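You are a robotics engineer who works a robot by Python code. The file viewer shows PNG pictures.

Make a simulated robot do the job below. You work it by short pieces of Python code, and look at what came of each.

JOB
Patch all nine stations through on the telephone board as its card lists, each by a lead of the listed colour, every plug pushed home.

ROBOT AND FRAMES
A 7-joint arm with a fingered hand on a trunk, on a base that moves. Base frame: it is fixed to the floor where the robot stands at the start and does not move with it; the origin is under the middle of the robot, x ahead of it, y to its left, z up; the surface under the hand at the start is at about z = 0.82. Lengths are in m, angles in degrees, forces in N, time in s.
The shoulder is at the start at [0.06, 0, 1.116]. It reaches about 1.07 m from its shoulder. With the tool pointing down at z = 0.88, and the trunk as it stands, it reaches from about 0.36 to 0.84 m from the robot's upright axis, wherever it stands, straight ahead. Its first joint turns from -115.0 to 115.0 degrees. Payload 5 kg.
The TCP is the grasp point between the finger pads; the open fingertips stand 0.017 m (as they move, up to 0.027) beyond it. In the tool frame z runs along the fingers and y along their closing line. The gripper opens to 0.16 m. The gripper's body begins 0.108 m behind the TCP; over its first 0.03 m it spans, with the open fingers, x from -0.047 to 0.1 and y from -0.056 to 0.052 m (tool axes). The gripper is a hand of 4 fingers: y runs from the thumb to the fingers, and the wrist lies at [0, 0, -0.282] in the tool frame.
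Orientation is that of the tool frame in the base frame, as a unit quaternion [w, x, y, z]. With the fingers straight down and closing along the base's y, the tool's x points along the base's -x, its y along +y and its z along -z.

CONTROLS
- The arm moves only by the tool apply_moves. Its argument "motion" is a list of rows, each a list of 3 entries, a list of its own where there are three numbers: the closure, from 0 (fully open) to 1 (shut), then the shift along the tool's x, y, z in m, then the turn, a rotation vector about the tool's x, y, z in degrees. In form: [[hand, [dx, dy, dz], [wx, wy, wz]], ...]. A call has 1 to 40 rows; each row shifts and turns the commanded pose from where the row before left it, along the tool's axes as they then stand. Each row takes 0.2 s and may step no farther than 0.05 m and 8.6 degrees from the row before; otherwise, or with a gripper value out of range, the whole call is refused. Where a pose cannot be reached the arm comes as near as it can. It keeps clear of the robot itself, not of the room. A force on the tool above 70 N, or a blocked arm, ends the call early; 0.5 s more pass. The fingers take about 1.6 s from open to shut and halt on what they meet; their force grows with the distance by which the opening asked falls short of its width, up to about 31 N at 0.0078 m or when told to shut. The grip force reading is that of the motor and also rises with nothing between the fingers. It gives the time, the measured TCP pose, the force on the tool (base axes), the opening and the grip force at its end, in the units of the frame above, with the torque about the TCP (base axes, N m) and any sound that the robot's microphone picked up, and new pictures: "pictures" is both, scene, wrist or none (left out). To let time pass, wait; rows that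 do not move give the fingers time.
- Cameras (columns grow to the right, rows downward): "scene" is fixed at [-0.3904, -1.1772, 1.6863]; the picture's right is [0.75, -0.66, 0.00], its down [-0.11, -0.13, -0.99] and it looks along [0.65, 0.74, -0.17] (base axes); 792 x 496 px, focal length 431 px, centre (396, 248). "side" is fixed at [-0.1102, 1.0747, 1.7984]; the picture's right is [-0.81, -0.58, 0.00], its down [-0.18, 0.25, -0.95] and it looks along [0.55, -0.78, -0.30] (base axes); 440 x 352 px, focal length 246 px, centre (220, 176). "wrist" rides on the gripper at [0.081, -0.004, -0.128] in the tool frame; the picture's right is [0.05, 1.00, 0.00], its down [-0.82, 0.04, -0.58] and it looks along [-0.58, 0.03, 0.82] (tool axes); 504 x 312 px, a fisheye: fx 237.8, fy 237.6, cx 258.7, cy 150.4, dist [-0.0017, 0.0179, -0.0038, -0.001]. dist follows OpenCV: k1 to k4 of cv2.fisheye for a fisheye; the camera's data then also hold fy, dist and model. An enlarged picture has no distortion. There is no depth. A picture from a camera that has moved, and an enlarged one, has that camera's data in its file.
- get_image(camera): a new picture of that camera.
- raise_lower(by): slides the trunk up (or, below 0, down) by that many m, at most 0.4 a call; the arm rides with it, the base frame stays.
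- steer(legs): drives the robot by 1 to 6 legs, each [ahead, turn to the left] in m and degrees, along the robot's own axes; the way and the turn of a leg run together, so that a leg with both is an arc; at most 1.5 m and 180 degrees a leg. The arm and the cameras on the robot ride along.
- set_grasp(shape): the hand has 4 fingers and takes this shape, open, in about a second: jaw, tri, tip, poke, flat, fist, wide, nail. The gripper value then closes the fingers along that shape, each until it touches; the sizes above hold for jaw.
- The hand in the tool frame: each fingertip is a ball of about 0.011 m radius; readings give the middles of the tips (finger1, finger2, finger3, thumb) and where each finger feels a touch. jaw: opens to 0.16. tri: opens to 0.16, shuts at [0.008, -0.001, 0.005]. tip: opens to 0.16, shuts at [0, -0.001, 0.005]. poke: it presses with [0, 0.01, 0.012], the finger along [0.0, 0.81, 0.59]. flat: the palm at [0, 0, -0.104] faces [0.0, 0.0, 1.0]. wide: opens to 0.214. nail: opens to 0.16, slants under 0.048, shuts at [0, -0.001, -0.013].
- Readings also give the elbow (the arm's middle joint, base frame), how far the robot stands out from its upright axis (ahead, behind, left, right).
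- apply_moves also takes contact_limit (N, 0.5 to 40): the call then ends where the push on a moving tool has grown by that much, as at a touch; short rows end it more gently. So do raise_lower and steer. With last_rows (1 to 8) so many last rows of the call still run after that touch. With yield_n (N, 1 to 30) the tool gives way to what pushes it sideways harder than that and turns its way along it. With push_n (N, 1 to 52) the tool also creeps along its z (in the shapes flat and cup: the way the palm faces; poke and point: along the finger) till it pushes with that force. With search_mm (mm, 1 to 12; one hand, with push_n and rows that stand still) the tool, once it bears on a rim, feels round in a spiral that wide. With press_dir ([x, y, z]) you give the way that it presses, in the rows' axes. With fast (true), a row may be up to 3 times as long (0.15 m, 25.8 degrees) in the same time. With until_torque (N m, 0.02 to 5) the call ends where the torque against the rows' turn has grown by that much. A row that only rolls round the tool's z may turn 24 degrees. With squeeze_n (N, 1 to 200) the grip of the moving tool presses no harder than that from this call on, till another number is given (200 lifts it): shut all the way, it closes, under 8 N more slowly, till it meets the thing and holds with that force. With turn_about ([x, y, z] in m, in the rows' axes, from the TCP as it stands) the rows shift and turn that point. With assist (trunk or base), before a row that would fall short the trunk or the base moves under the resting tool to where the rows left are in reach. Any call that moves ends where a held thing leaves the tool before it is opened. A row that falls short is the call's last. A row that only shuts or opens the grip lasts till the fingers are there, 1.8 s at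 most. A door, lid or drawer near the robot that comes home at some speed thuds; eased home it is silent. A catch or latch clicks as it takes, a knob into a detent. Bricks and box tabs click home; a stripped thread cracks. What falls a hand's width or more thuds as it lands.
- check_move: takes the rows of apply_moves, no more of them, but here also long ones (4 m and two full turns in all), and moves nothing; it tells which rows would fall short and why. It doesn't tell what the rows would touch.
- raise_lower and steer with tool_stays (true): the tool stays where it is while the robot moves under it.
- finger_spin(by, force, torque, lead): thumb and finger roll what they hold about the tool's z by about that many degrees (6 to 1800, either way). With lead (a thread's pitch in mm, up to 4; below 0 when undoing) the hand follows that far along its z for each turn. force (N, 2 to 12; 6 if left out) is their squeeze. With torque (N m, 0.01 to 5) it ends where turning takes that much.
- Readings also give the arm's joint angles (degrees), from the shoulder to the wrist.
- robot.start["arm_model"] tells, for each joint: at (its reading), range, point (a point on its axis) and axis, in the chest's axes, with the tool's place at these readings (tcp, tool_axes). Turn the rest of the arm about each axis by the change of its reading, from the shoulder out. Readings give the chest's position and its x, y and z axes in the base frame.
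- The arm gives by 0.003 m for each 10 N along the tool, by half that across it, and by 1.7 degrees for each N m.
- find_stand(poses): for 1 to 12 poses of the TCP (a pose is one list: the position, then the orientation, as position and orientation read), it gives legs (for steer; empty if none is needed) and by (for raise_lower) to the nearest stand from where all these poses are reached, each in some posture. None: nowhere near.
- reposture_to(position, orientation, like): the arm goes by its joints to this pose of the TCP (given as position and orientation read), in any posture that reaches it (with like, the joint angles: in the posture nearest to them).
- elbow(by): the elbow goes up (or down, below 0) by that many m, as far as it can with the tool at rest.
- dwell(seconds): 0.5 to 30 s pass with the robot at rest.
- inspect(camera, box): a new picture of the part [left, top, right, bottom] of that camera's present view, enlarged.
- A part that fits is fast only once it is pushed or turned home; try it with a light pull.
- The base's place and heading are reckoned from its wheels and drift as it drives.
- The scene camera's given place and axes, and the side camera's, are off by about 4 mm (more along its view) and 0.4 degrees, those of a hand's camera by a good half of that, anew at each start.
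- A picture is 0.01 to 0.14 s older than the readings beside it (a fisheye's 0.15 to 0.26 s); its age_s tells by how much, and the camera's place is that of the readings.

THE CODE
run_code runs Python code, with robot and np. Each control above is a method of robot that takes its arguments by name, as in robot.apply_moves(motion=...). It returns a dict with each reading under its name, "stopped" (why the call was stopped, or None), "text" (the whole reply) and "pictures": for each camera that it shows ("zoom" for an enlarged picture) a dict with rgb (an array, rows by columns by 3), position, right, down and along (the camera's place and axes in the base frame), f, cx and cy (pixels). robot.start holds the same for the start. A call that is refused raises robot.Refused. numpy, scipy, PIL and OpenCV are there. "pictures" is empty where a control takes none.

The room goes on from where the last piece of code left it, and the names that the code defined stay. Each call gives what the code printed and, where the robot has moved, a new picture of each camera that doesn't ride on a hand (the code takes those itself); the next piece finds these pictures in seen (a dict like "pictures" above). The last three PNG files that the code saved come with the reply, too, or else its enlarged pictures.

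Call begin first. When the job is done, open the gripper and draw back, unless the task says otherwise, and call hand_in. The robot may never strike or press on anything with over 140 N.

Request:
begin()

```text
The code runs in /workdir/runs/start0.
clock: 0.0
position: [0.5404, 0.0709, 0.9861]
orientation: [0.0, 0.0, 1.0, 0.0]
force: [0.1, -0.3, 0.4]
moment: [0.01, -0.01, -0.02]
opening: 0.1598
finger_force: 0.0
shape: jaw
fingertips: [[0.0305, 0.0895, 0.0069], [0.0001, 0.0891, 0.0074], [-0.0301, 0.09, 0.0073], [-0.0004, -0.092, 0.0043]]
joint angles: [-1.0, 17.0, 8.5, 110.7, -19.7, 61.5, -95.5]
elbow: [0.2109, 0.0065, 1.4748]
trunk travel left (down, up): [-0.725, 0.265]
robot x, y, heading: [-0.0004, -0.0033, -0.3]
stands out: [0.598, 0.302, 0.345, 0.345]
chest position: [-0.0005, 0.0, 1.1167]
chest axes: [[1.0, 0.0, 0.0], [0.0, 1.0, -0.0001], [0.0, 0.0001, 1.0]]
at 0 s; pictures: scene, side
```

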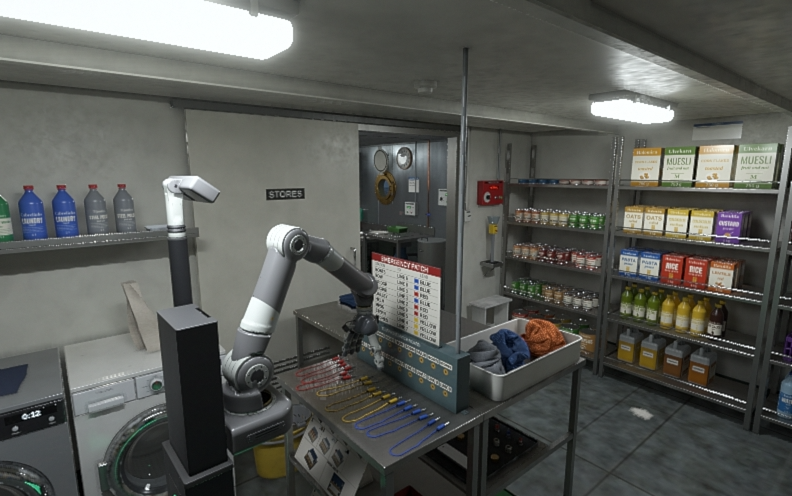

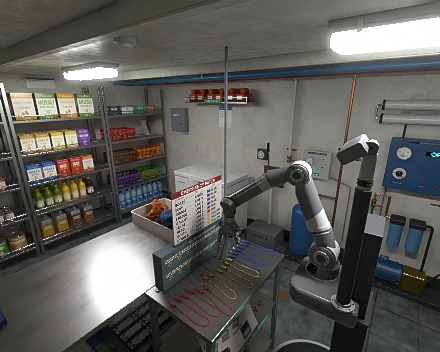

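```python
import numpy as np, time
from PIL import Image
print(robot.start.keys())
print(robot.start['arm_model'])
r=robot.inspect(camera='scene',box=[350,240,480,360])
Image.fromarray(r['pictures']['zoom']['rgb']).save('a.png')
r=robot.inspect(camera='scene',box=[280,320,480,470])
Image.fromarray(r['pictures']['zoom']['rgb']).save('b.png')
r=robot.get_image(camera='wrist')
print(r['text'])
Image.fromarray(r['pictures']['wrist']['rgb']).save('c.png')
print({k:v for k,v in r['pictures']['wrist'].items() if k!='rgb'})
```

```text
dict_keys(['stopped', 'text', 'clock', 'position', 'orientation', 'force', 'moment', 'opening', 'finger_force', 'shape', 'fingertips', 'joint angles', 'elbow', 'trunk travel left (down, up)', 'robot x, y, heading', 'stands out', 'chest position', 'chest axes', 'pictures', 'arm_model'])
{'at': [-0.97, 16.95, 8.51, 110.73, -19.69, 61.48, -95.55], 'range': [[-112.0, 112.0], [-18.0, 155.0], [-147.0, 147.0], [2.0, 147.0], [-164.0, 164.0], [-164.0, 164.0], [-172.0, 172.0]], 'point': [[0.0599, -0.0001, -0.0999], [0.0599, -0.0001, 0.0001], [0.0938, 0.0005, 0.1111], [0.21, 0.0083, 0.3587], [0.332, 0.0298, 0.3136], [0.5403, 0.0704, 0.151], [0.5403, 0.0704, 0.081]], 'axis': [[0.0, 0.0001, -1.0], [-0.0169, 0.9999, 0.0001], [0.2915, 0.0049, 0.9566], [-0.1583, 0.9864, 0.0432], [0.7792, 0.1517, -0.6082], [0.0837, 0.8619, -0.5002], [0.0, 0.0, -1.0]], 'slides': [False, False, False, False, False, False, False], 'tcp': [0.5403, 0.0704, -0.1307], 'tool_axes': [[-1.0, -0.0001, 0.0], [-0.0001, 1.0, 0.0], [0.0, 0.0, -1.0]]}
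taken
{'position': array([0.4592, 0.0658, 1.112 ]), 'right': array([-0.0504,  0.9988,  0.0019]), 'down': array([0.8153, 0.0401, 0.5776]), 'along': array([ 0.5768,  0.0306, -0.8163]), 'f': 237.8, 'cx': 258.7, 'cy': 150.4, 'fy': 237.6, 'dist': array([-0.0017,  0.0179, -0.0038, -0.001 ]), 'model': 'fisheye', 'age_s': 0.216}
at 0 s; pictures: a.png, b.png, c.png
```

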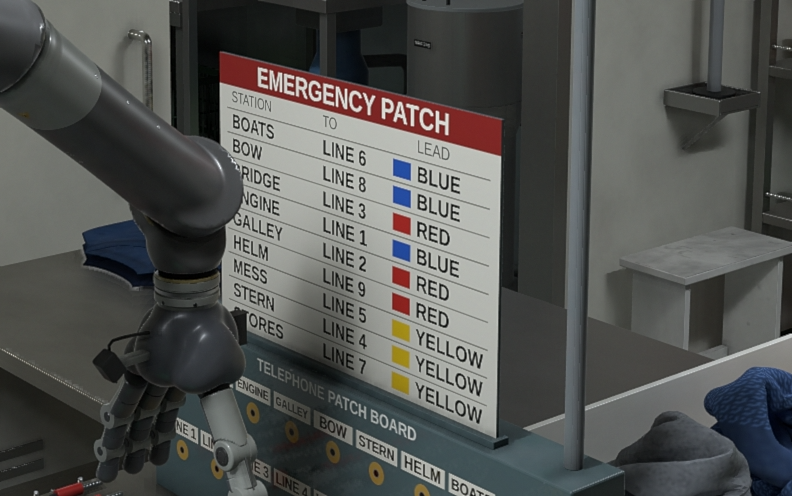

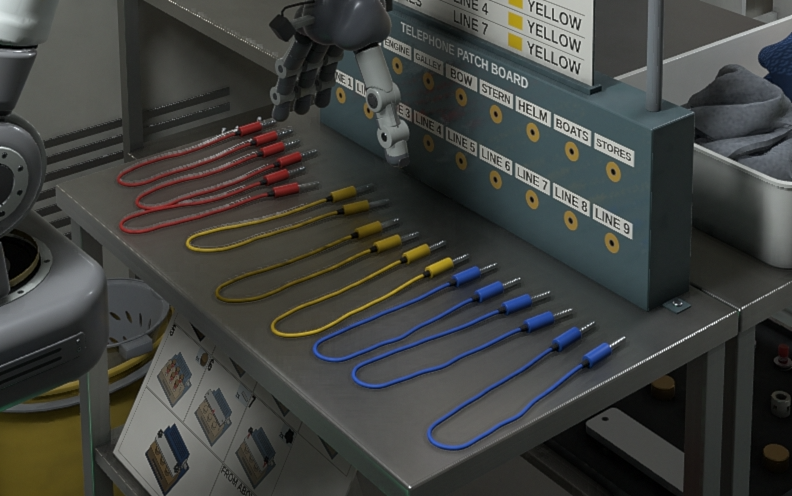

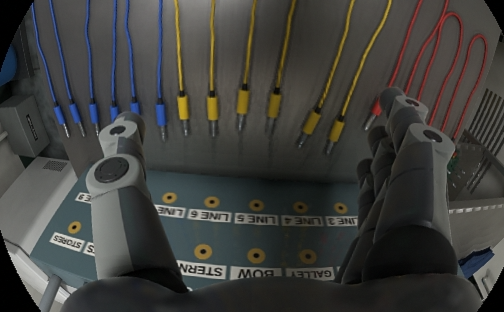

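```python
def sv(r,name,cam='zoom'):
    Image.fromarray(r['pictures'][cam]['rgb']).save(name)
r=robot.inspect(camera='side',box=[165,170,235,250]); sv(r,'a.png')
r=robot.inspect(camera='side',box=[140,215,280,345]); sv(r,'b.png')
r=robot.inspect(camera='wrist',box=[140,60,370,200]); sv(r,'c.png')
print({k:v for k,v in r['pictures']['zoom'].items() if k!='rgb'}, r['pictures']['zoom']['rgb'].shape)
print(r['text'])
```

```text
{'position': array([0.4592, 0.0658, 1.112 ]), 'right': array([-0.0504,  0.9988,  0.0019]), 'down': array([0.8153, 0.0401, 0.5776]), 'along': array([ 0.5768,  0.0306, -0.8163]), 'f': 454.4, 'cx': 261.4, 'cy': 298.8, 'age_s': 0.216} (504, 504, 3)
1.91 times; it has an f, cx and cy of its own
at 0 s; pictures: a.png, b.png, c.png
```

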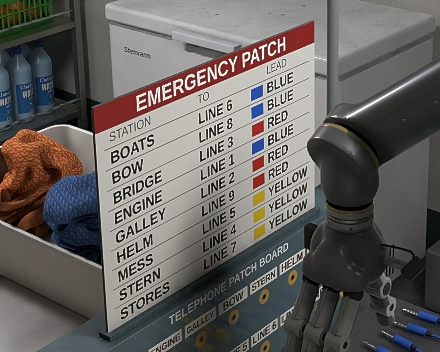

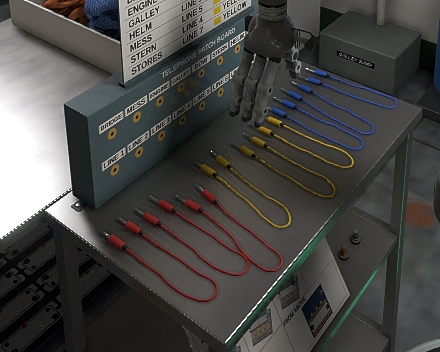

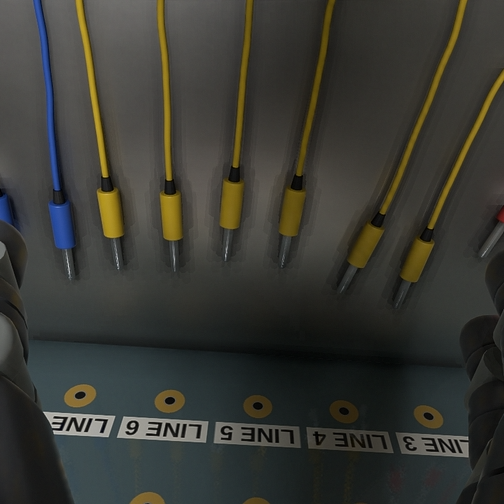

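```python
import cv2
from scipy.spatial.transform import Rotation as Rot
from PIL import ImageDraw
np.set_printoptions(precision=4,suppress=True,linewidth=160)
def q2R(q): return Rot.from_quat([q[1],q[2],q[3],q[0]]).as_matrix()
def R2q(R):
    q=Rot.from_matrix(R).as_quat(); return [q[3],q[0],q[1],q[2]]
def camR(c): return np.array([c['right'],c['down'],c['along']]).T
def ray(c,u,v):
    if c.get('model')=='fisheye':
        x=(u-c['cx'])/c['f']; y=(v-c['cy'])/c['fy']; td=np.hypot(x,y); k=c['dist']; t=td
        for _ in range(20):
            t=td/(1+k[0]*t**2+k[1]*t**4+k[2]*t**6+k[3]*t**8)
        s=np.sin(t)/td if td>1e-9 else 1
        d=np.array([x*s,y*s,np.cos(t)])
    else:
        d=np.array([(u-c['cx'])/c['f'],(v-c['cy'])/c['f'],1.]); d/=np.linalg.norm(d)
    d=camR(c)@d
    return np.array(c['position']),d/np.linalg.norm(d)
def proj(c,P):
    p=camR(c).T@(np.array(P)-np.array(c['position']))
    if c.get('model')=='fisheye':
        r=np.hypot(p[0],p[1]); t=np.arctan2(r,p[2]); k=c['dist']
        td=t*(1+k[0]*t**2+k[1]*t**4+k[2]*t**6+k[3]*t**8)
        return np.array([c['cx']+c['f']*td*p[0]/r,c['cy']+c['fy']*td*p[1]/r])
    return np.array([c['cx']+c['f']*p[0]/p[2],c['cy']+c['f']*p[1]/p[2]])
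def onplane(c,u,v,ax,val):
    o,d=ray(c,u,v); return o+d*(val-o[ax])/d[ax]
def tri(rays):
    A=np.zeros((3,3));b=np.zeros(3)
    for o,d in rays:
        M=np.eye(3)-np.outer(d,d);A+=M;b+=M@o
    P=np.linalg.solve(A,b)
    return P,[float(np.linalg.norm(np.cross(P-o,d))) for o,d in rays]
z=r['pictures']['zoom']
for n,(u,v) in dict(tip=(175,270),s0=(172,238),s1=(170,193)).items():
    print(n,onplane(z,u,v,2,0.826))
print(onplane(z,260,350,2,0.82),onplane(z,30,340,2,0.82),onplane(z,460,366,2,0.82))
xb=onplane(z,260,350,2,0.82)[0]
for u,v in [(79,396),(170,401),(258,406),(344,411),(429,417)]: print(onplane(z,u,v,0,xb))
r=robot.inspect(camera='scene',box=[368,248,448,348]); sv(r,'a.png')
r=robot.inspect(camera='scene',box=[355,325,465,415]); sv(r,'b.png')
r=robot.inspect(camera='side',box=[155,235,225,285]); sv(r,'c.png')
```

```text
tip [0.6384 0.0115 0.826 ]
s0 [0.612 0.011 0.826]
s1 [0.5786 0.0118 0.826 ]
[0.7192 0.0783 0.82  ] [ 0.7174 -0.1153  0.82  ] [0.7293 0.255  0.82  ]
[ 0.7192 -0.0561  0.8783]
[0.7192 0.0114 0.8802]
[0.7192 0.0768 0.8823]
[0.7192 0.1409 0.8844]
[0.7192 0.204  0.8874]
at 0 s; pictures: a.png, b.png, c.png
```

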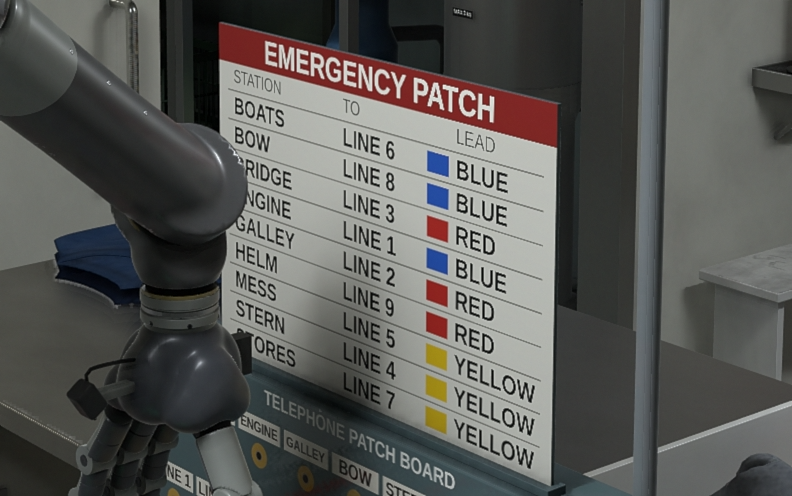

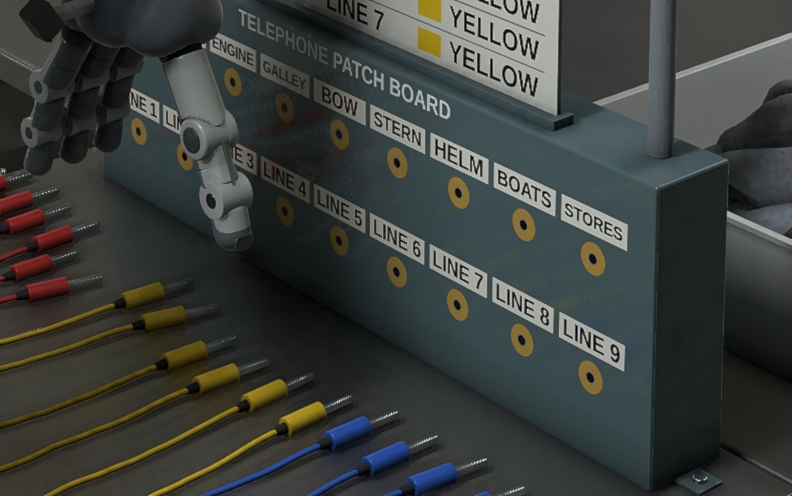

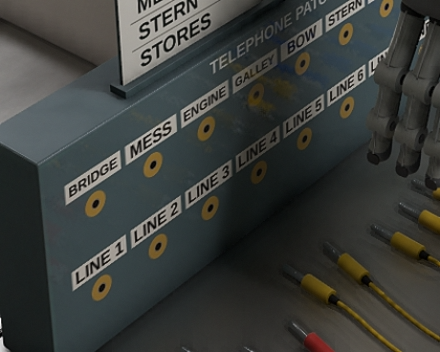

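```python
S={'last':robot.start,'g':0.0}
def upd(r):
    if 'position' in r: S['last']=r
    return r
def pose():
    r=S['last']; return np.array(r['position'],float),q2R(r['orientation'])
def mkrows(p0,R0,p1,R1,g,step=0.03,astep=6.0,n=None):
    p0=np.array(p0,float);p1=np.array(p1,float)
    w=Rot.from_matrix(R0.T@R1).as_rotvec()
    if n is None: n=max(1,int(np.ceil(max(np.linalg.norm(p1-p0)/step,np.degrees(np.linalg.norm(w))/astep)-1e-9)))
    rows=[];R=R0
    for i in range(n):
        d=R.T@(p1-p0)/n
        rows.append([float(g),[float(x) for x in d],[float(x) for x in np.degrees(w)/n]])
        R=R@Rot.from_rotvec(w/n).as_matrix()
    return rows
def brief(r):
    return 'p=%s f=%s open=%.4f ff=%.1f stop=%s'%(np.array(r['position']),np.array(r['force']),r['opening'],r['finger_force'],r['stopped'])
def goto(p1=None,R1=None,g=None,step=0.03,astep=6.0,quiet=False,**kw):
    p0,R0=pose()
    if p1 is None:p1=p0
    if R1 is None:R1=R0
    if g is None:g=S['g']
    S['g']=g
    rows=mkrows(p0,R0,p1,R1,g,step,astep)
    for i in range(0,len(rows),40):
        r=upd(robot.apply_moves(motion=rows[i:i+40],**kw))
        if r['stopped']: break
    if not quiet or r['stopped']: print(brief(r))
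    return r
RD=q2R([0,0,1,0])
def Rtool(pitch=0,yaw=0,roll=0):
    # pitch>0: fingers point forward (+x); yaw about the world z; roll about world x
    return Rot.from_euler('z',yaw,degrees=True).as_matrix()@Rot.from_euler('x',roll,degrees=True).as_matrix()@Rot.from_euler('y',-pitch,degrees=True).as_matrix()@RD
print(Rtool(30))
def wimg():
    return robot.get_image(camera='wrist')['pictures']['wrist']
def zoom(cam,box):
    return robot.inspect(camera=cam,box=[int(round(b)) for b in box])['pictures']['zoom']
def save(c,name,rot=False):
    im=Image.fromarray(c['rgb'])
    if rot: im=im.rotate(180)
    im.save(name)
def zoomat(cam,P,half,ref=None):
    c=ref if ref is not None else (wimg() if cam=='wrist' else robot.start['pictures'][cam])
    u,v=proj(c,P); H,W=c['rgb'].shape[:2]
    hx=half; hy=half*H/W
    u=min(max(u,hx),W-hx); v=min(max(v,hy),H-hy)
    return zoom(cam,[u-hx,v-hy,u+hx,v+hy])
r=goto([0.50,0.07,1.05],RD)
r=upd(robot.set_grasp(shape='nail')); print(r['text'])
r=goto(g=0.8); print(r['text'])
save(wimg(),'a.png')
save(zoomat('scene',pose()[0]+[0,0,0.06],70),'b.png')
save(zoomat('side',pose()[0]+[0,0,0.06],40),'c.png')
```

```text
[[-0.866  0.     0.5  ]
 [ 0.     1.     0.   ]
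 [-0.5    0.    -0.866]]
p=[0.4979 0.0702 1.0478] f=[-0.6 -0.3  0.4] open=0.1598 ff=0.0 stop=None
clock: 2.0
position: [0.4978, 0.0702, 1.0477]
orientation: [0.0, 0.0, 1.0, 0.0]
force: [0.7, -0.2, -0.2]
moment: [0.02, 0.02, -0.01]
opening: 0.1598
finger_force: 0.1
shape: nail
fingertips: [[0.0302, 0.1172, -0.0085], [0.0003, 0.0895, 0.0068], [-0.0306, 0.1186, -0.0094], [-0.0001, -0.0925, 0.0042]]
joint angles: [-0.5, 6.9, 9.1, 113.7, -20.5, 69.9, -99.1]
elbow: [0.1456, 0.0085, 1.4952]
trunk travel left (down, up): [-0.725, 0.265]
robot x, y, heading: [-0.0004, -0.0033, -0.3]
stands out: [0.553, 0.302, 0.345, 0.345]
chest position: [-0.0006, 0.0, 1.1167]
chest axes: [[1.0, 0.0, 0.0], [0.0, 1.0, -0.0001], [0.0, 0.0001, 1.0]]
p=[0.4978 0.0702 1.0477] f=[ 0.  -0.5 -0.8] open=0.0319 ff=0.1 stop=None
clock: 4.9
position: [0.4978, 0.0702, 1.0477]
orientation: [0.0, 0.0, 1.0, 0.0]
force: [0.0, -0.5, -0.8]
mean force: [0.12, -0.14, 0.01]
moment: [0.03, -0.02, 0.03]
opening: 0.0319
finger_force: 0.1
shape: nail
fingertips: [[0.03, 0.1205, -0.012], [0.0004, 0.0249, -0.0115], [-0.0293, 0.1215, -0.0117], [0.0004, -0.0303, -0.0144]]
joint angles: [-0.5, 6.9, 9.1, 113.7, -20.5, 69.9, -99.0]
elbow: [0.1456, 0.0085, 1.4952]
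joints allow a turn about the tool's z of: [270.0, -70.0]
trunk travel left (down, up): [-0.725, 0.265]
robot x, y, heading: [-0.0004, -0.0033, -0.3]
stands out: [0.553, 0.302, 0.345, 0.345]
chest position: [-0.0005, 0.0, 1.1167]
chest axes: [[1.0, 0.0, -0.0001], [0.0, 1.0, -0.0001], [0.0001, 0.0001, 1.0]]
at 5 s; pictures: scene, side, a.png, b.png, c.png
```

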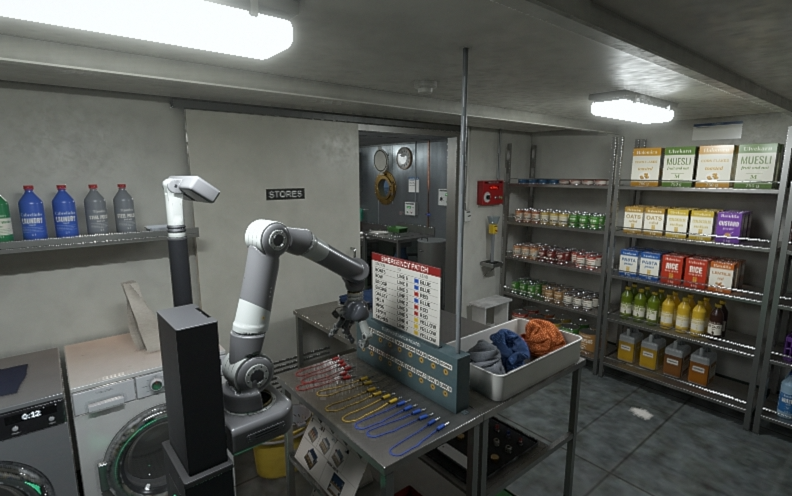

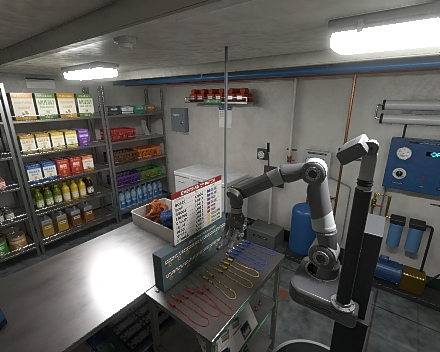

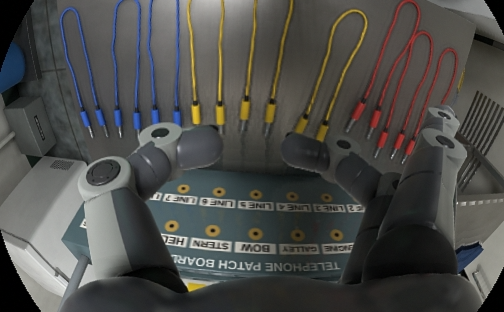

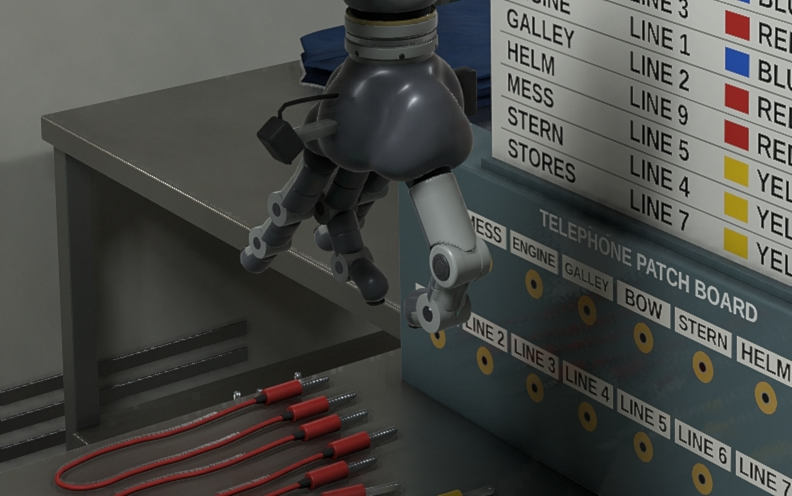

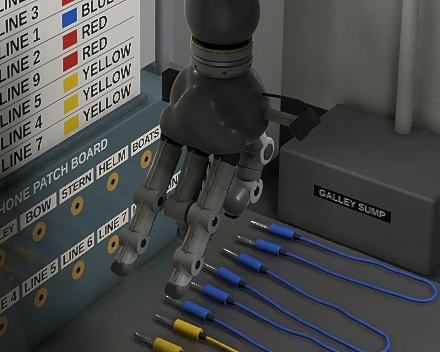

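```python
def tile(cs,name,rot=None,cols=2,size=None):
    ims=[Image.fromarray(c['rgb']) if isinstance(c,dict) else c for c in cs]
    if rot: ims=[im.rotate(180) if rr else im for im,rr in zip(ims,rot)]
    if size: ims=[im.resize((int(im.width*size/im.height),size),Image.LANCZOS) for im in ims]
    W=max(i.width for i in ims);H=max(i.height for i in ims);rows=(len(ims)+cols-1)//cols
    o=Image.new('RGB',(W*cols,H*rows))
    for k,im in enumerate(ims): o.paste(im,((k%cols)*W,(k//cols)*H))
    o.save(name)
for sh,nm in (('nail','a.png'),('tip','b.png'),('tri','c.png')):
    if sh!='nail': r=upd(robot.set_grasp(shape=sh))
    r=goto(g=0.9); print(sh,r['opening'],r['fingertips'])
    w=wimg()
    tile([w,zoom('wrist',[150,90,370,220]),zoomat('scene',pose()[0]+[0,0.02,0.04],45),zoomat('side',pose()[0]+[0,0.02,0.04],32)],nm,size=420)
```

```text
p=[0.4978 0.0702 1.0477] f=[ 0.5 -0.3 -0.6] open=0.0154 ff=0.1 stop=None
nail 0.0154 [[0.03, 0.1223, -0.0136], [0.0, 0.0173, -0.0117], [-0.03, 0.1228, -0.0125], [0.0001, -0.0208, -0.0137]]
p=[0.4978 0.0702 1.0477] f=[ 0.7 -0.2  0.1] open=0.0140 ff=0.1 stop=None
tip 0.014 [[0.0296, 0.124, -0.0145], [0.0001, 0.0141, 0.0058], [-0.0301, 0.1243, -0.0142], [-0.0001, -0.0197, 0.0042]]
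p=[0.4978 0.0702 1.0477] f=[ 0.4  0.5 -0.5] open=0.0147 ff=0.1 stop=None
tri 0.0147 [[0.0303, 0.0156, 0.0064], [0.0, 0.0143, 0.006], [-0.03, 0.1245, -0.0137], [0.0008, -0.0173, 0.0028]]
at 14 s; pictures: scene, side, a.png, b.png, c.png
```

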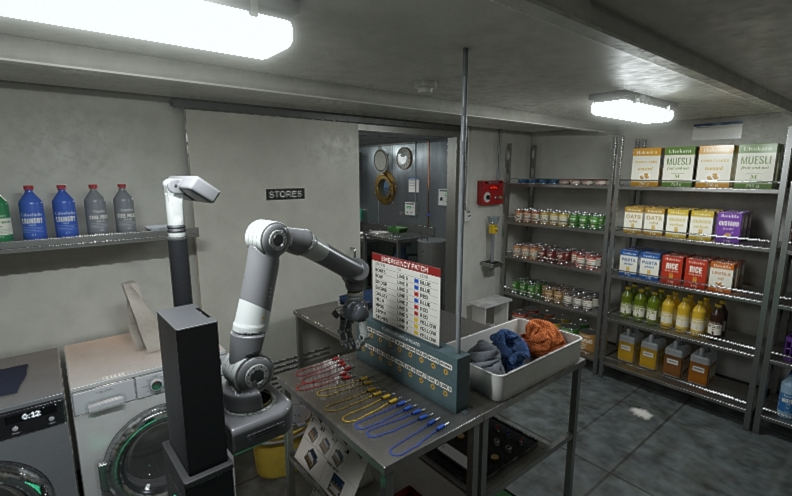

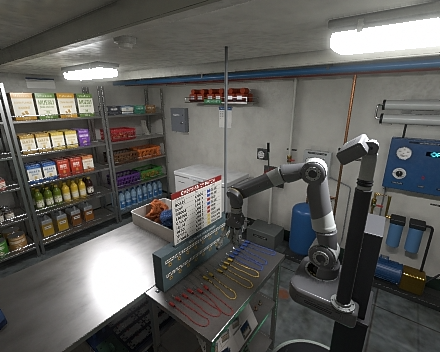

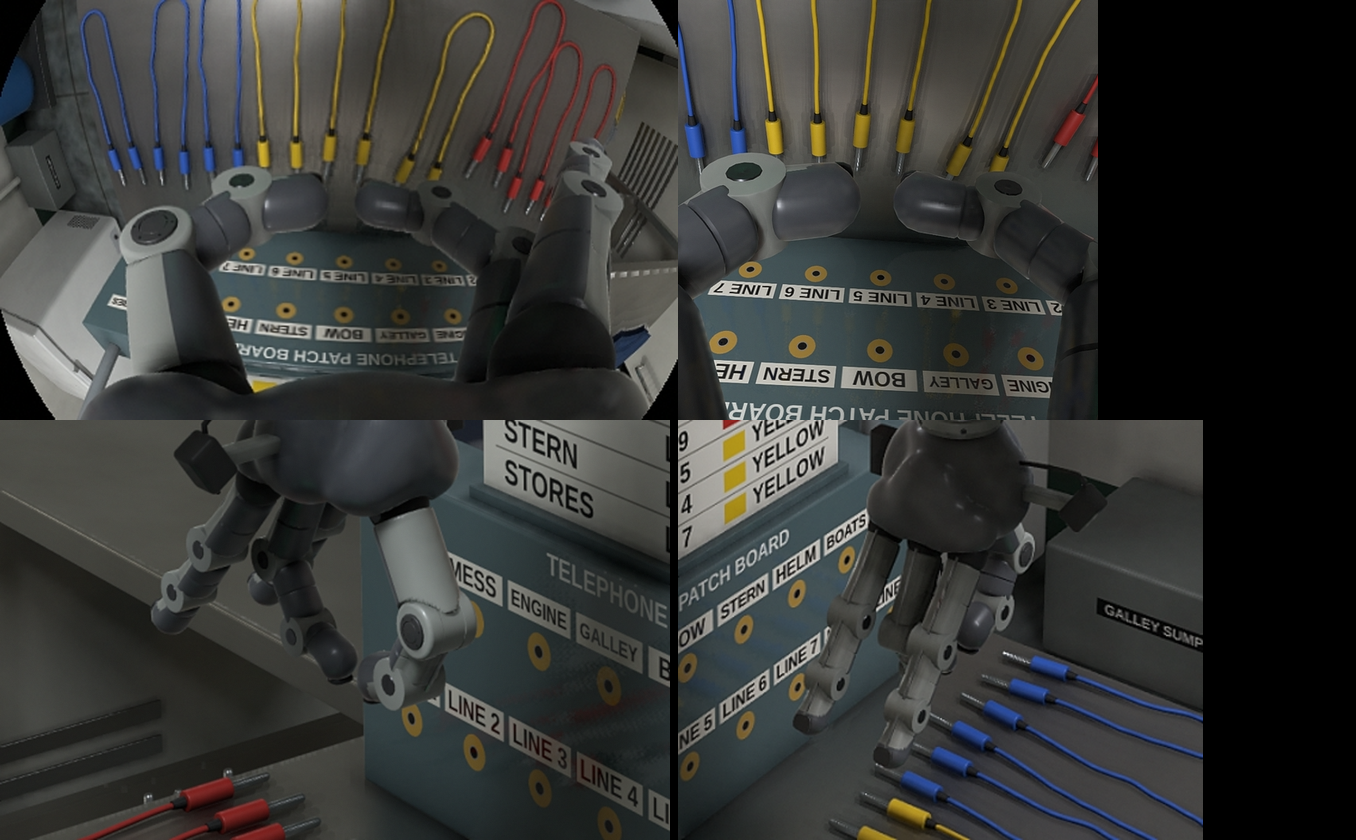

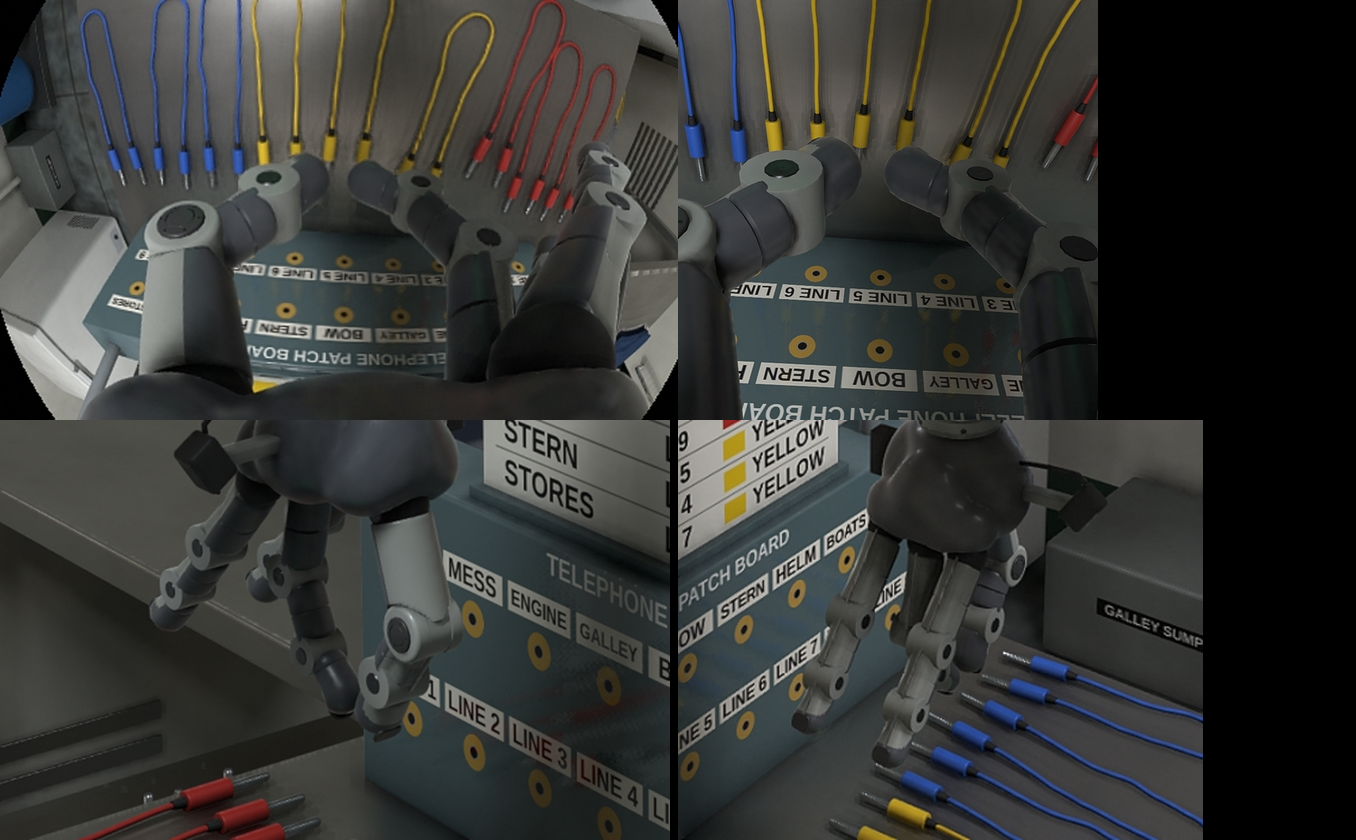

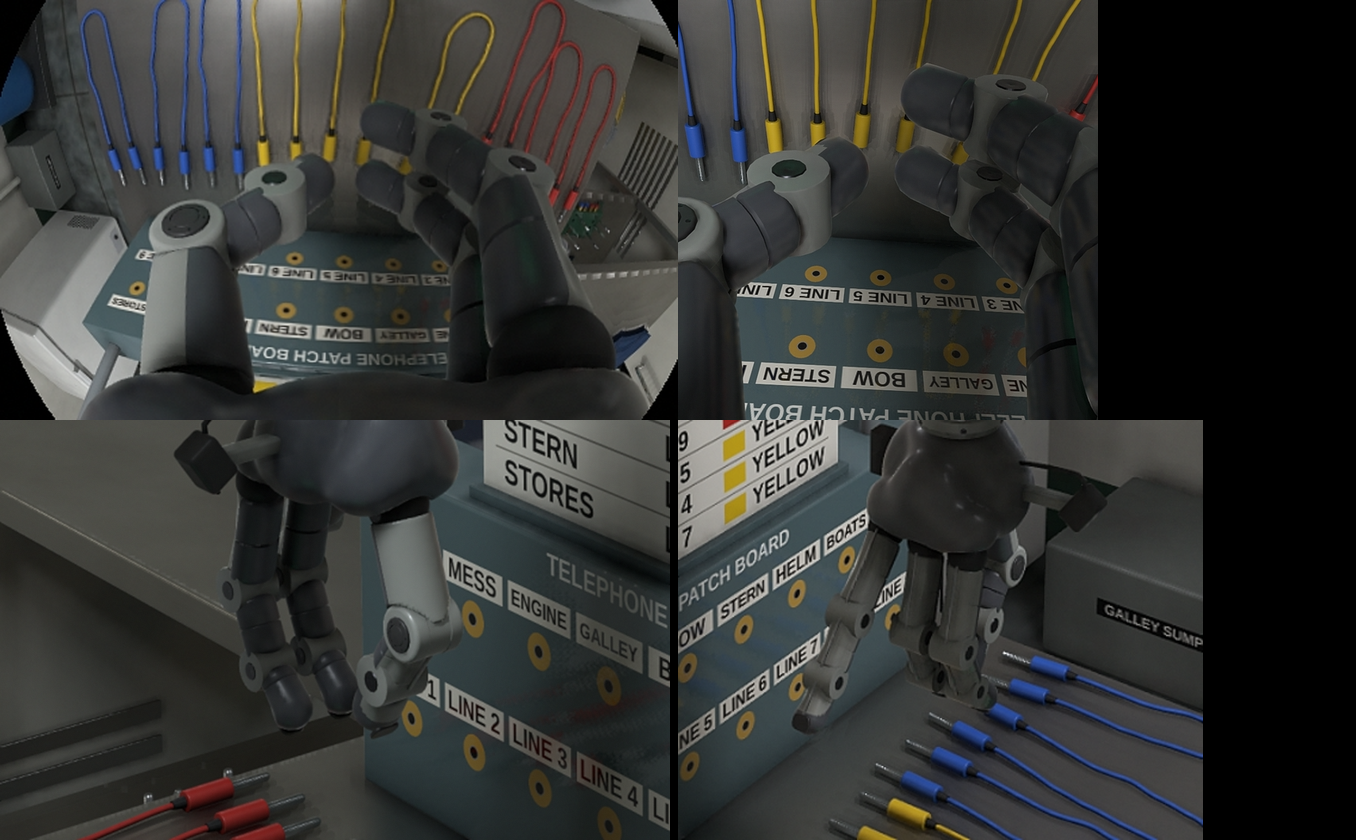

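```python
def projN(c,P):
    p=(np.asarray(P)-np.array(c['position']))@camR(c)
    if c.get('model')=='fisheye':
        r=np.hypot(p[...,0],p[...,1])+1e-12; t=np.arctan2(r,p[...,2]); k=c['dist']
        td=t*(1+k[0]*t**2+k[1]*t**4+k[2]*t**6+k[3]*t**8)
        return np.stack([c['cx']+c['f']*td*p[...,0]/r,c['cy']+c['fy']*td*p[...,1]/r],-1)
    return np.stack([c['cx']+c['f']*p[...,0]/p[...,2],c['cy']+c['f']*p[...,1]/p[...,2]],-1)
r=upd(robot.set_grasp(shape='tip')); goto(g=0.5)
for P,pt in (([0.60,0.07,0.97],30),([0.60,-0.25,0.85],35),([0.60,0.42,0.85],35),([0.70,-0.19,0.88],35),([0.70,0.34,0.96],35)):
    p0,R0=pose()
    print(P,robot.check_move(motion=mkrows(p0,R0,P,Rtool(pt),0.5,n=1))['text'])
r=goto([0.60,0.07,0.97],Rtool(30)); print(r['text'])
save(wimg(),'a.png',True); save(zoom('wrist',[180,60,340,220]),'b.png',True)
```

```text
p=[0.4978 0.0702 1.0477] f=[ 0.3  0.3 -1. ] open=0.0799 ff=0.1 stop=None
[0.6, 0.07, 0.97] every row is in reach
fingertips at the last pose, as now bent (base frame): [[0.571, 0.19, 0.966], [0.605, 0.119, 0.966], [0.622, 0.192, 0.998], [0.604, 0.016, 0.968]]
[0.6, -0.25, 0.85] every row is in reach
fingertips at the last pose, as now bent (base frame): [[0.571, -0.13, 0.843], [0.606, -0.201, 0.846], [0.619, -0.128, 0.879], [0.604, -0.304, 0.848]]
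[0.6, 0.42, 0.85] every row is in reach
fingertips at the last pose, as now bent (base frame): [[0.571, 0.54, 0.843], [0.605, 0.469, 0.846], [0.619, 0.542, 0.879], [0.604, 0.366, 0.848]]
[0.7, -0.19, 0.88] every row is in reach
fingertips at the last pose, as now bent (base frame): [[0.671, -0.07, 0.873], [0.706, -0.141, 0.876], [0.719, -0.068, 0.909], [0.704, -0.244, 0.878]]
[0.7, 0.34, 0.96] every row is in reach
fingertips at the last pose, as now bent (base frame): [[0.671, 0.46, 0.953], [0.705, 0.389, 0.956], [0.719, 0.462, 0.989], [0.704, 0.286, 0.958]]
p=[0.6024 0.0726 0.9716] f=[-0.1 -0.1  0.9] open=0.0802 ff=0.0 stop=None
clock: 18.9
position: [0.6024, 0.0726, 0.9716]
orientation: [0.258, 0.0, 0.966, 0.002]
force: [-0.1, -0.1, 0.9]
moment: [0.0, 0.01, 0.02]
opening: 0.0802
finger_force: 0.0
shape: tip
fingertips: [[0.0297, 0.1233, -0.0128], [0.0007, 0.0496, 0.0066], [-0.0294, 0.1226, -0.013], [0.0003, -0.0537, 0.0038]]
joint angles: [-8.8, 12.1, 1.3, 126.9, -27.7, 14.5, -61.3]
elbow: [0.1786, 0.0185, 1.4861]
joints allow a turn about the tool's z of: [330.0, -140.0]
trunk travel left (down, up): [-0.725, 0.265]
robot x, y, heading: [-0.0004, -0.0033, -0.3]
stands out: [0.638, 0.302, 0.345, 0.345]
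chest position: [-0.0008, 0.0, 1.1168]
chest axes: [[1.0, 0.0, 0.0002], [0.0, 1.0, -0.0001], [-0.0002, 0.0001, 1.0]]
at 19 s; pictures: scene, side, a.png, b.png
```

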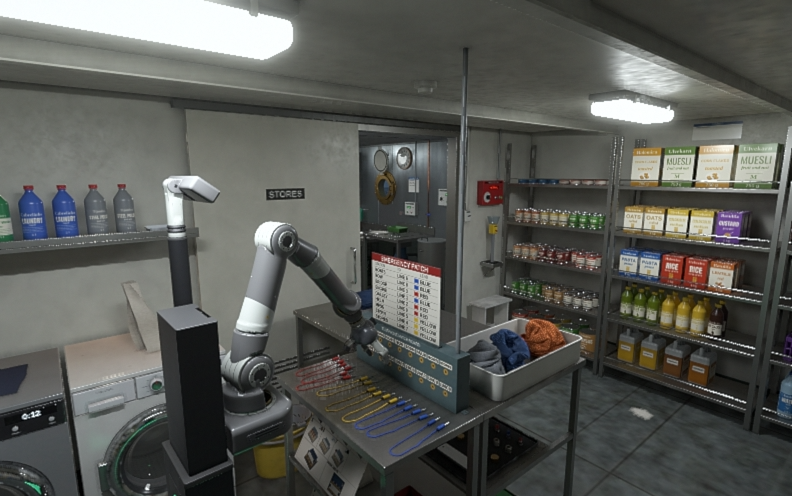

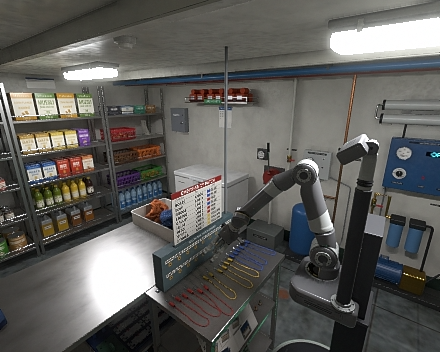

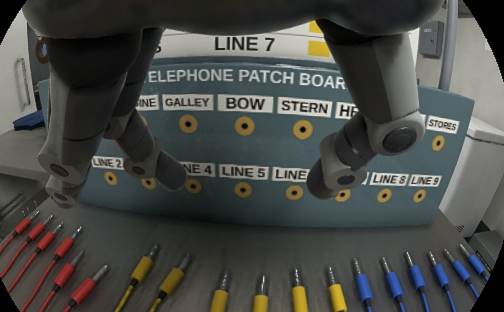

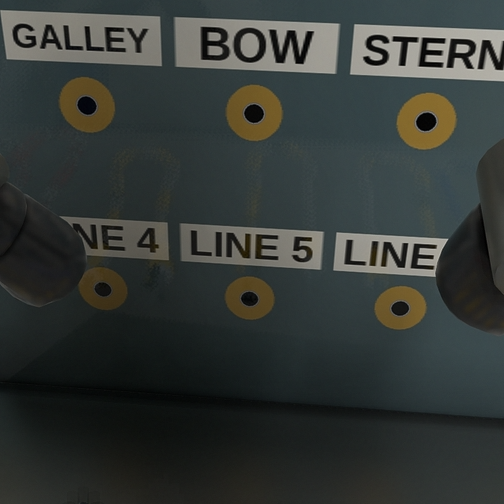

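```python
sc=robot.start['pictures']['scene']; sd=robot.start['pictures']['side']
z1=zoom('scene',[180,330,400,496]); save(z1,'a.png')
z2=zoom('side',[220,230,380,352]); save(z2,'b.png')
for u,v in [(278,376),(381,467),(467,416)]: print(onplane(sc,u,v,2,0.82))
for u,v in [(145,291),(213,341),(281,257)]: print(onplane(sd,u,v,2,0.82))
for z in (z1,z2):
    print([projN(z,[x,0,zz]).round() for x in (0.06,0.15,0.2,0.3) for zz in (0.9,)])
```

```text
[0.3806 0.4939 0.82  ]
[ 0.3441 -0.265   0.82  ]
[ 0.7564 -0.2544  0.82  ]
[0.8308 0.4433 0.82  ]
[0.366  0.4583 0.82  ]
[ 0.3555 -0.2565  0.82  ]
[array([282., 329.]), array([365., 295.]), array([408., 277.]), array([489., 244.])]
[array([273., 184.]), array([223., 163.]), array([197., 152.]), array([147., 131.])]
at 19 s; pictures: a.png, b.png
```

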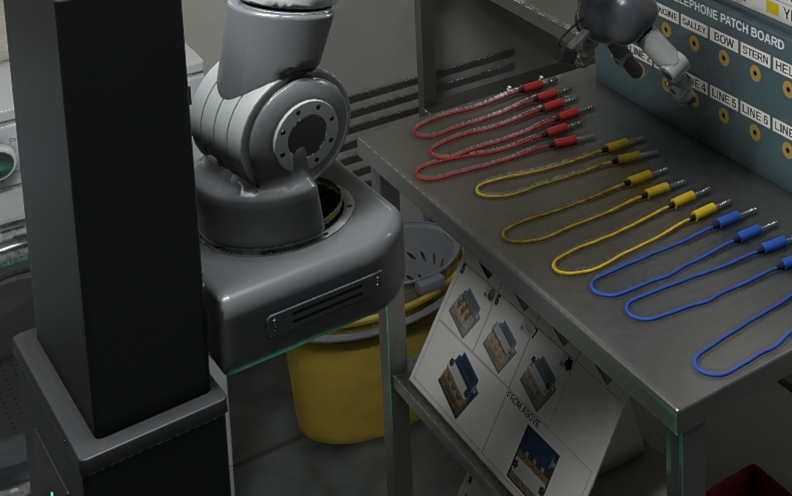

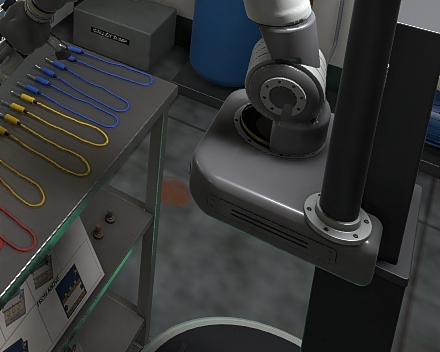

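```python
r=upd(robot.raise_lower(by=-0.27,tool_stays=True)); print(r['text'])
def settle(P,R,tol=0.0006,atol=0.3,n=3,quiet=False,**kw):
    r=goto(P,R,quiet=True,**kw)
    for i in range(n):
        if r['stopped']: break
        p,Rm=pose()
        if np.linalg.norm(p-np.array(P))<tol and np.degrees(Rot.from_matrix(Rm.T@R).magnitude())<atol: break
        r=goto(P,R,quiet=True)
    if not quiet: print(brief(r),'err',(pose()[0]-np.array(P))*1000,'j',r['joint angles'])
    return r
views=[]
def survey_shot():
    w=wimg(); zs=[zoom('wrist',b) for b in ([180,70,340,230],)]
    views.append(dict(w=w,zs=zs,pose=pose(),r=S['last']))
for P,pt,yw in (([0.60,0.07,0.97],30,0),([0.64,0.075,0.93],35,0),([0.64,-0.05,0.93],35,0),([0.64,-0.17,0.93],35,0),([0.62,-0.12,0.98],25,-20),([0.62,0.0,0.98],25,20),([0.64,0.20,0.93],35,0),([0.64,0.32,0.93],35,0),([0.62,0.27,0.98],25,20),([0.62,0.15,0.98],25,-20)):
    r=goto(P,Rtool(pt,yw),quiet=True); print(brief(r),r['joint angles']); survey_shot()
tile([v['zs'][0] for v in views],'a.png',rot=[1]*10,cols=4,size=340)
```

```text
clock: 23.4
position: [0.6031, 0.0709, 0.9734]
orientation: [0.26, 0.0, 0.966, 0.002]
force: [0.2, -0.4, -0.5]
moment: [0.0, 0.01, 0.0]
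opening: 0.0802
finger_force: 0.1
shape: tip
fingertips: [[0.03, 0.1224, -0.0131], [0.0007, 0.0496, 0.0066], [-0.0294, 0.1226, -0.013], [0.0003, -0.0537, 0.0038]]
joint angles: [-3.9, -4.0, 5.8, 102.7, -21.7, 60.4, -94.2]
elbow: [0.0727, 0.0051, 1.2381]
trunk travel left (down, up): [-0.455, 0.535]
robot x, y, heading: [-0.0004, -0.0033, -0.3]
stands out: [0.638, 0.302, 0.345, 0.345]
chest position: [0.0005, 0.0002, 0.8477]
chest axes: [[1.0, 0.0, 0.0], [0.0, 1.0, 0.0], [0.0, 0.0, 1.0]]
p=[0.5991 0.0702 0.9665] f=[-0.3  0.2  0.6] open=0.0802 ff=0.1 stop=None [-3.9, -4.2, 5.9, 103.6, -22.0, 60.1, -93.9]
p=[0.6394 0.077  0.9329] f=[-0.3  0.9 -0.5] open=0.0802 ff=0.1 stop=None [-4.1, -0.7, 6.4, 107.0, -21.6, 45.7, -85.7]
p=[ 0.6395 -0.05    0.9273] f=[-0.1  0.9 -0.4] open=0.0802 ff=0.0 stop=None [3.4, -1.1, -3.4, 108.3, -5.1, 43.9, -112.0]
p=[ 0.6419 -0.172   0.9291] f=[-0.2  0.7  1.1] open=0.0802 ff=0.1 stop=None [12.0, 4.1, -10.9, 102.0, 7.2, 50.2, -136.9]
p=[ 0.6197 -0.1186  0.9803] f=[-0.4 -0.2  0.1] open=0.0802 ff=0.0 stop=None [2.8, 3.0, -7.3, 92.2, -24.3, 71.0, -98.2]
p=[ 0.6204 -0.0018  0.9805] f=[ 0.5 -0.7  0.1] open=0.0802 ff=0.1 stop=None [1.7, 2.4, -3.8, 92.9, -8.6, 73.6, -139.8]
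p=[0.6396 0.2035 0.9333] f=[ 0.3  0.9 -0.5] open=0.0802 ff=0.1 stop=None [-16.7, 5.3, 9.8, 100.1, -36.3, 52.1, -65.2]
p=[0.6402 0.3189 0.9279] f=[ 0.1  0.4 -0.8] open=0.0802 ff=0.1 stop=None [-26.3, 14.5, 13.2, 89.3, -47.1, 60.3, -54.2]
p=[0.6178 0.2659 0.9814] f=[ 0.7 -0.9  0.2] open=0.0802 ff=0.0 stop=None [-12.8, 10.3, 16.4, 83.8, -27.2, 72.5, -99.8]
p=[0.6225 0.1519 0.9794] f=[-0.9  0.1  0. ] open=0.0802 ff=0.0 stop=None [-14.8, 8.5, 9.7, 85.8, -43.3, 81.0, -64.3]
at 37 s; pictures: scene, side, a.png
```

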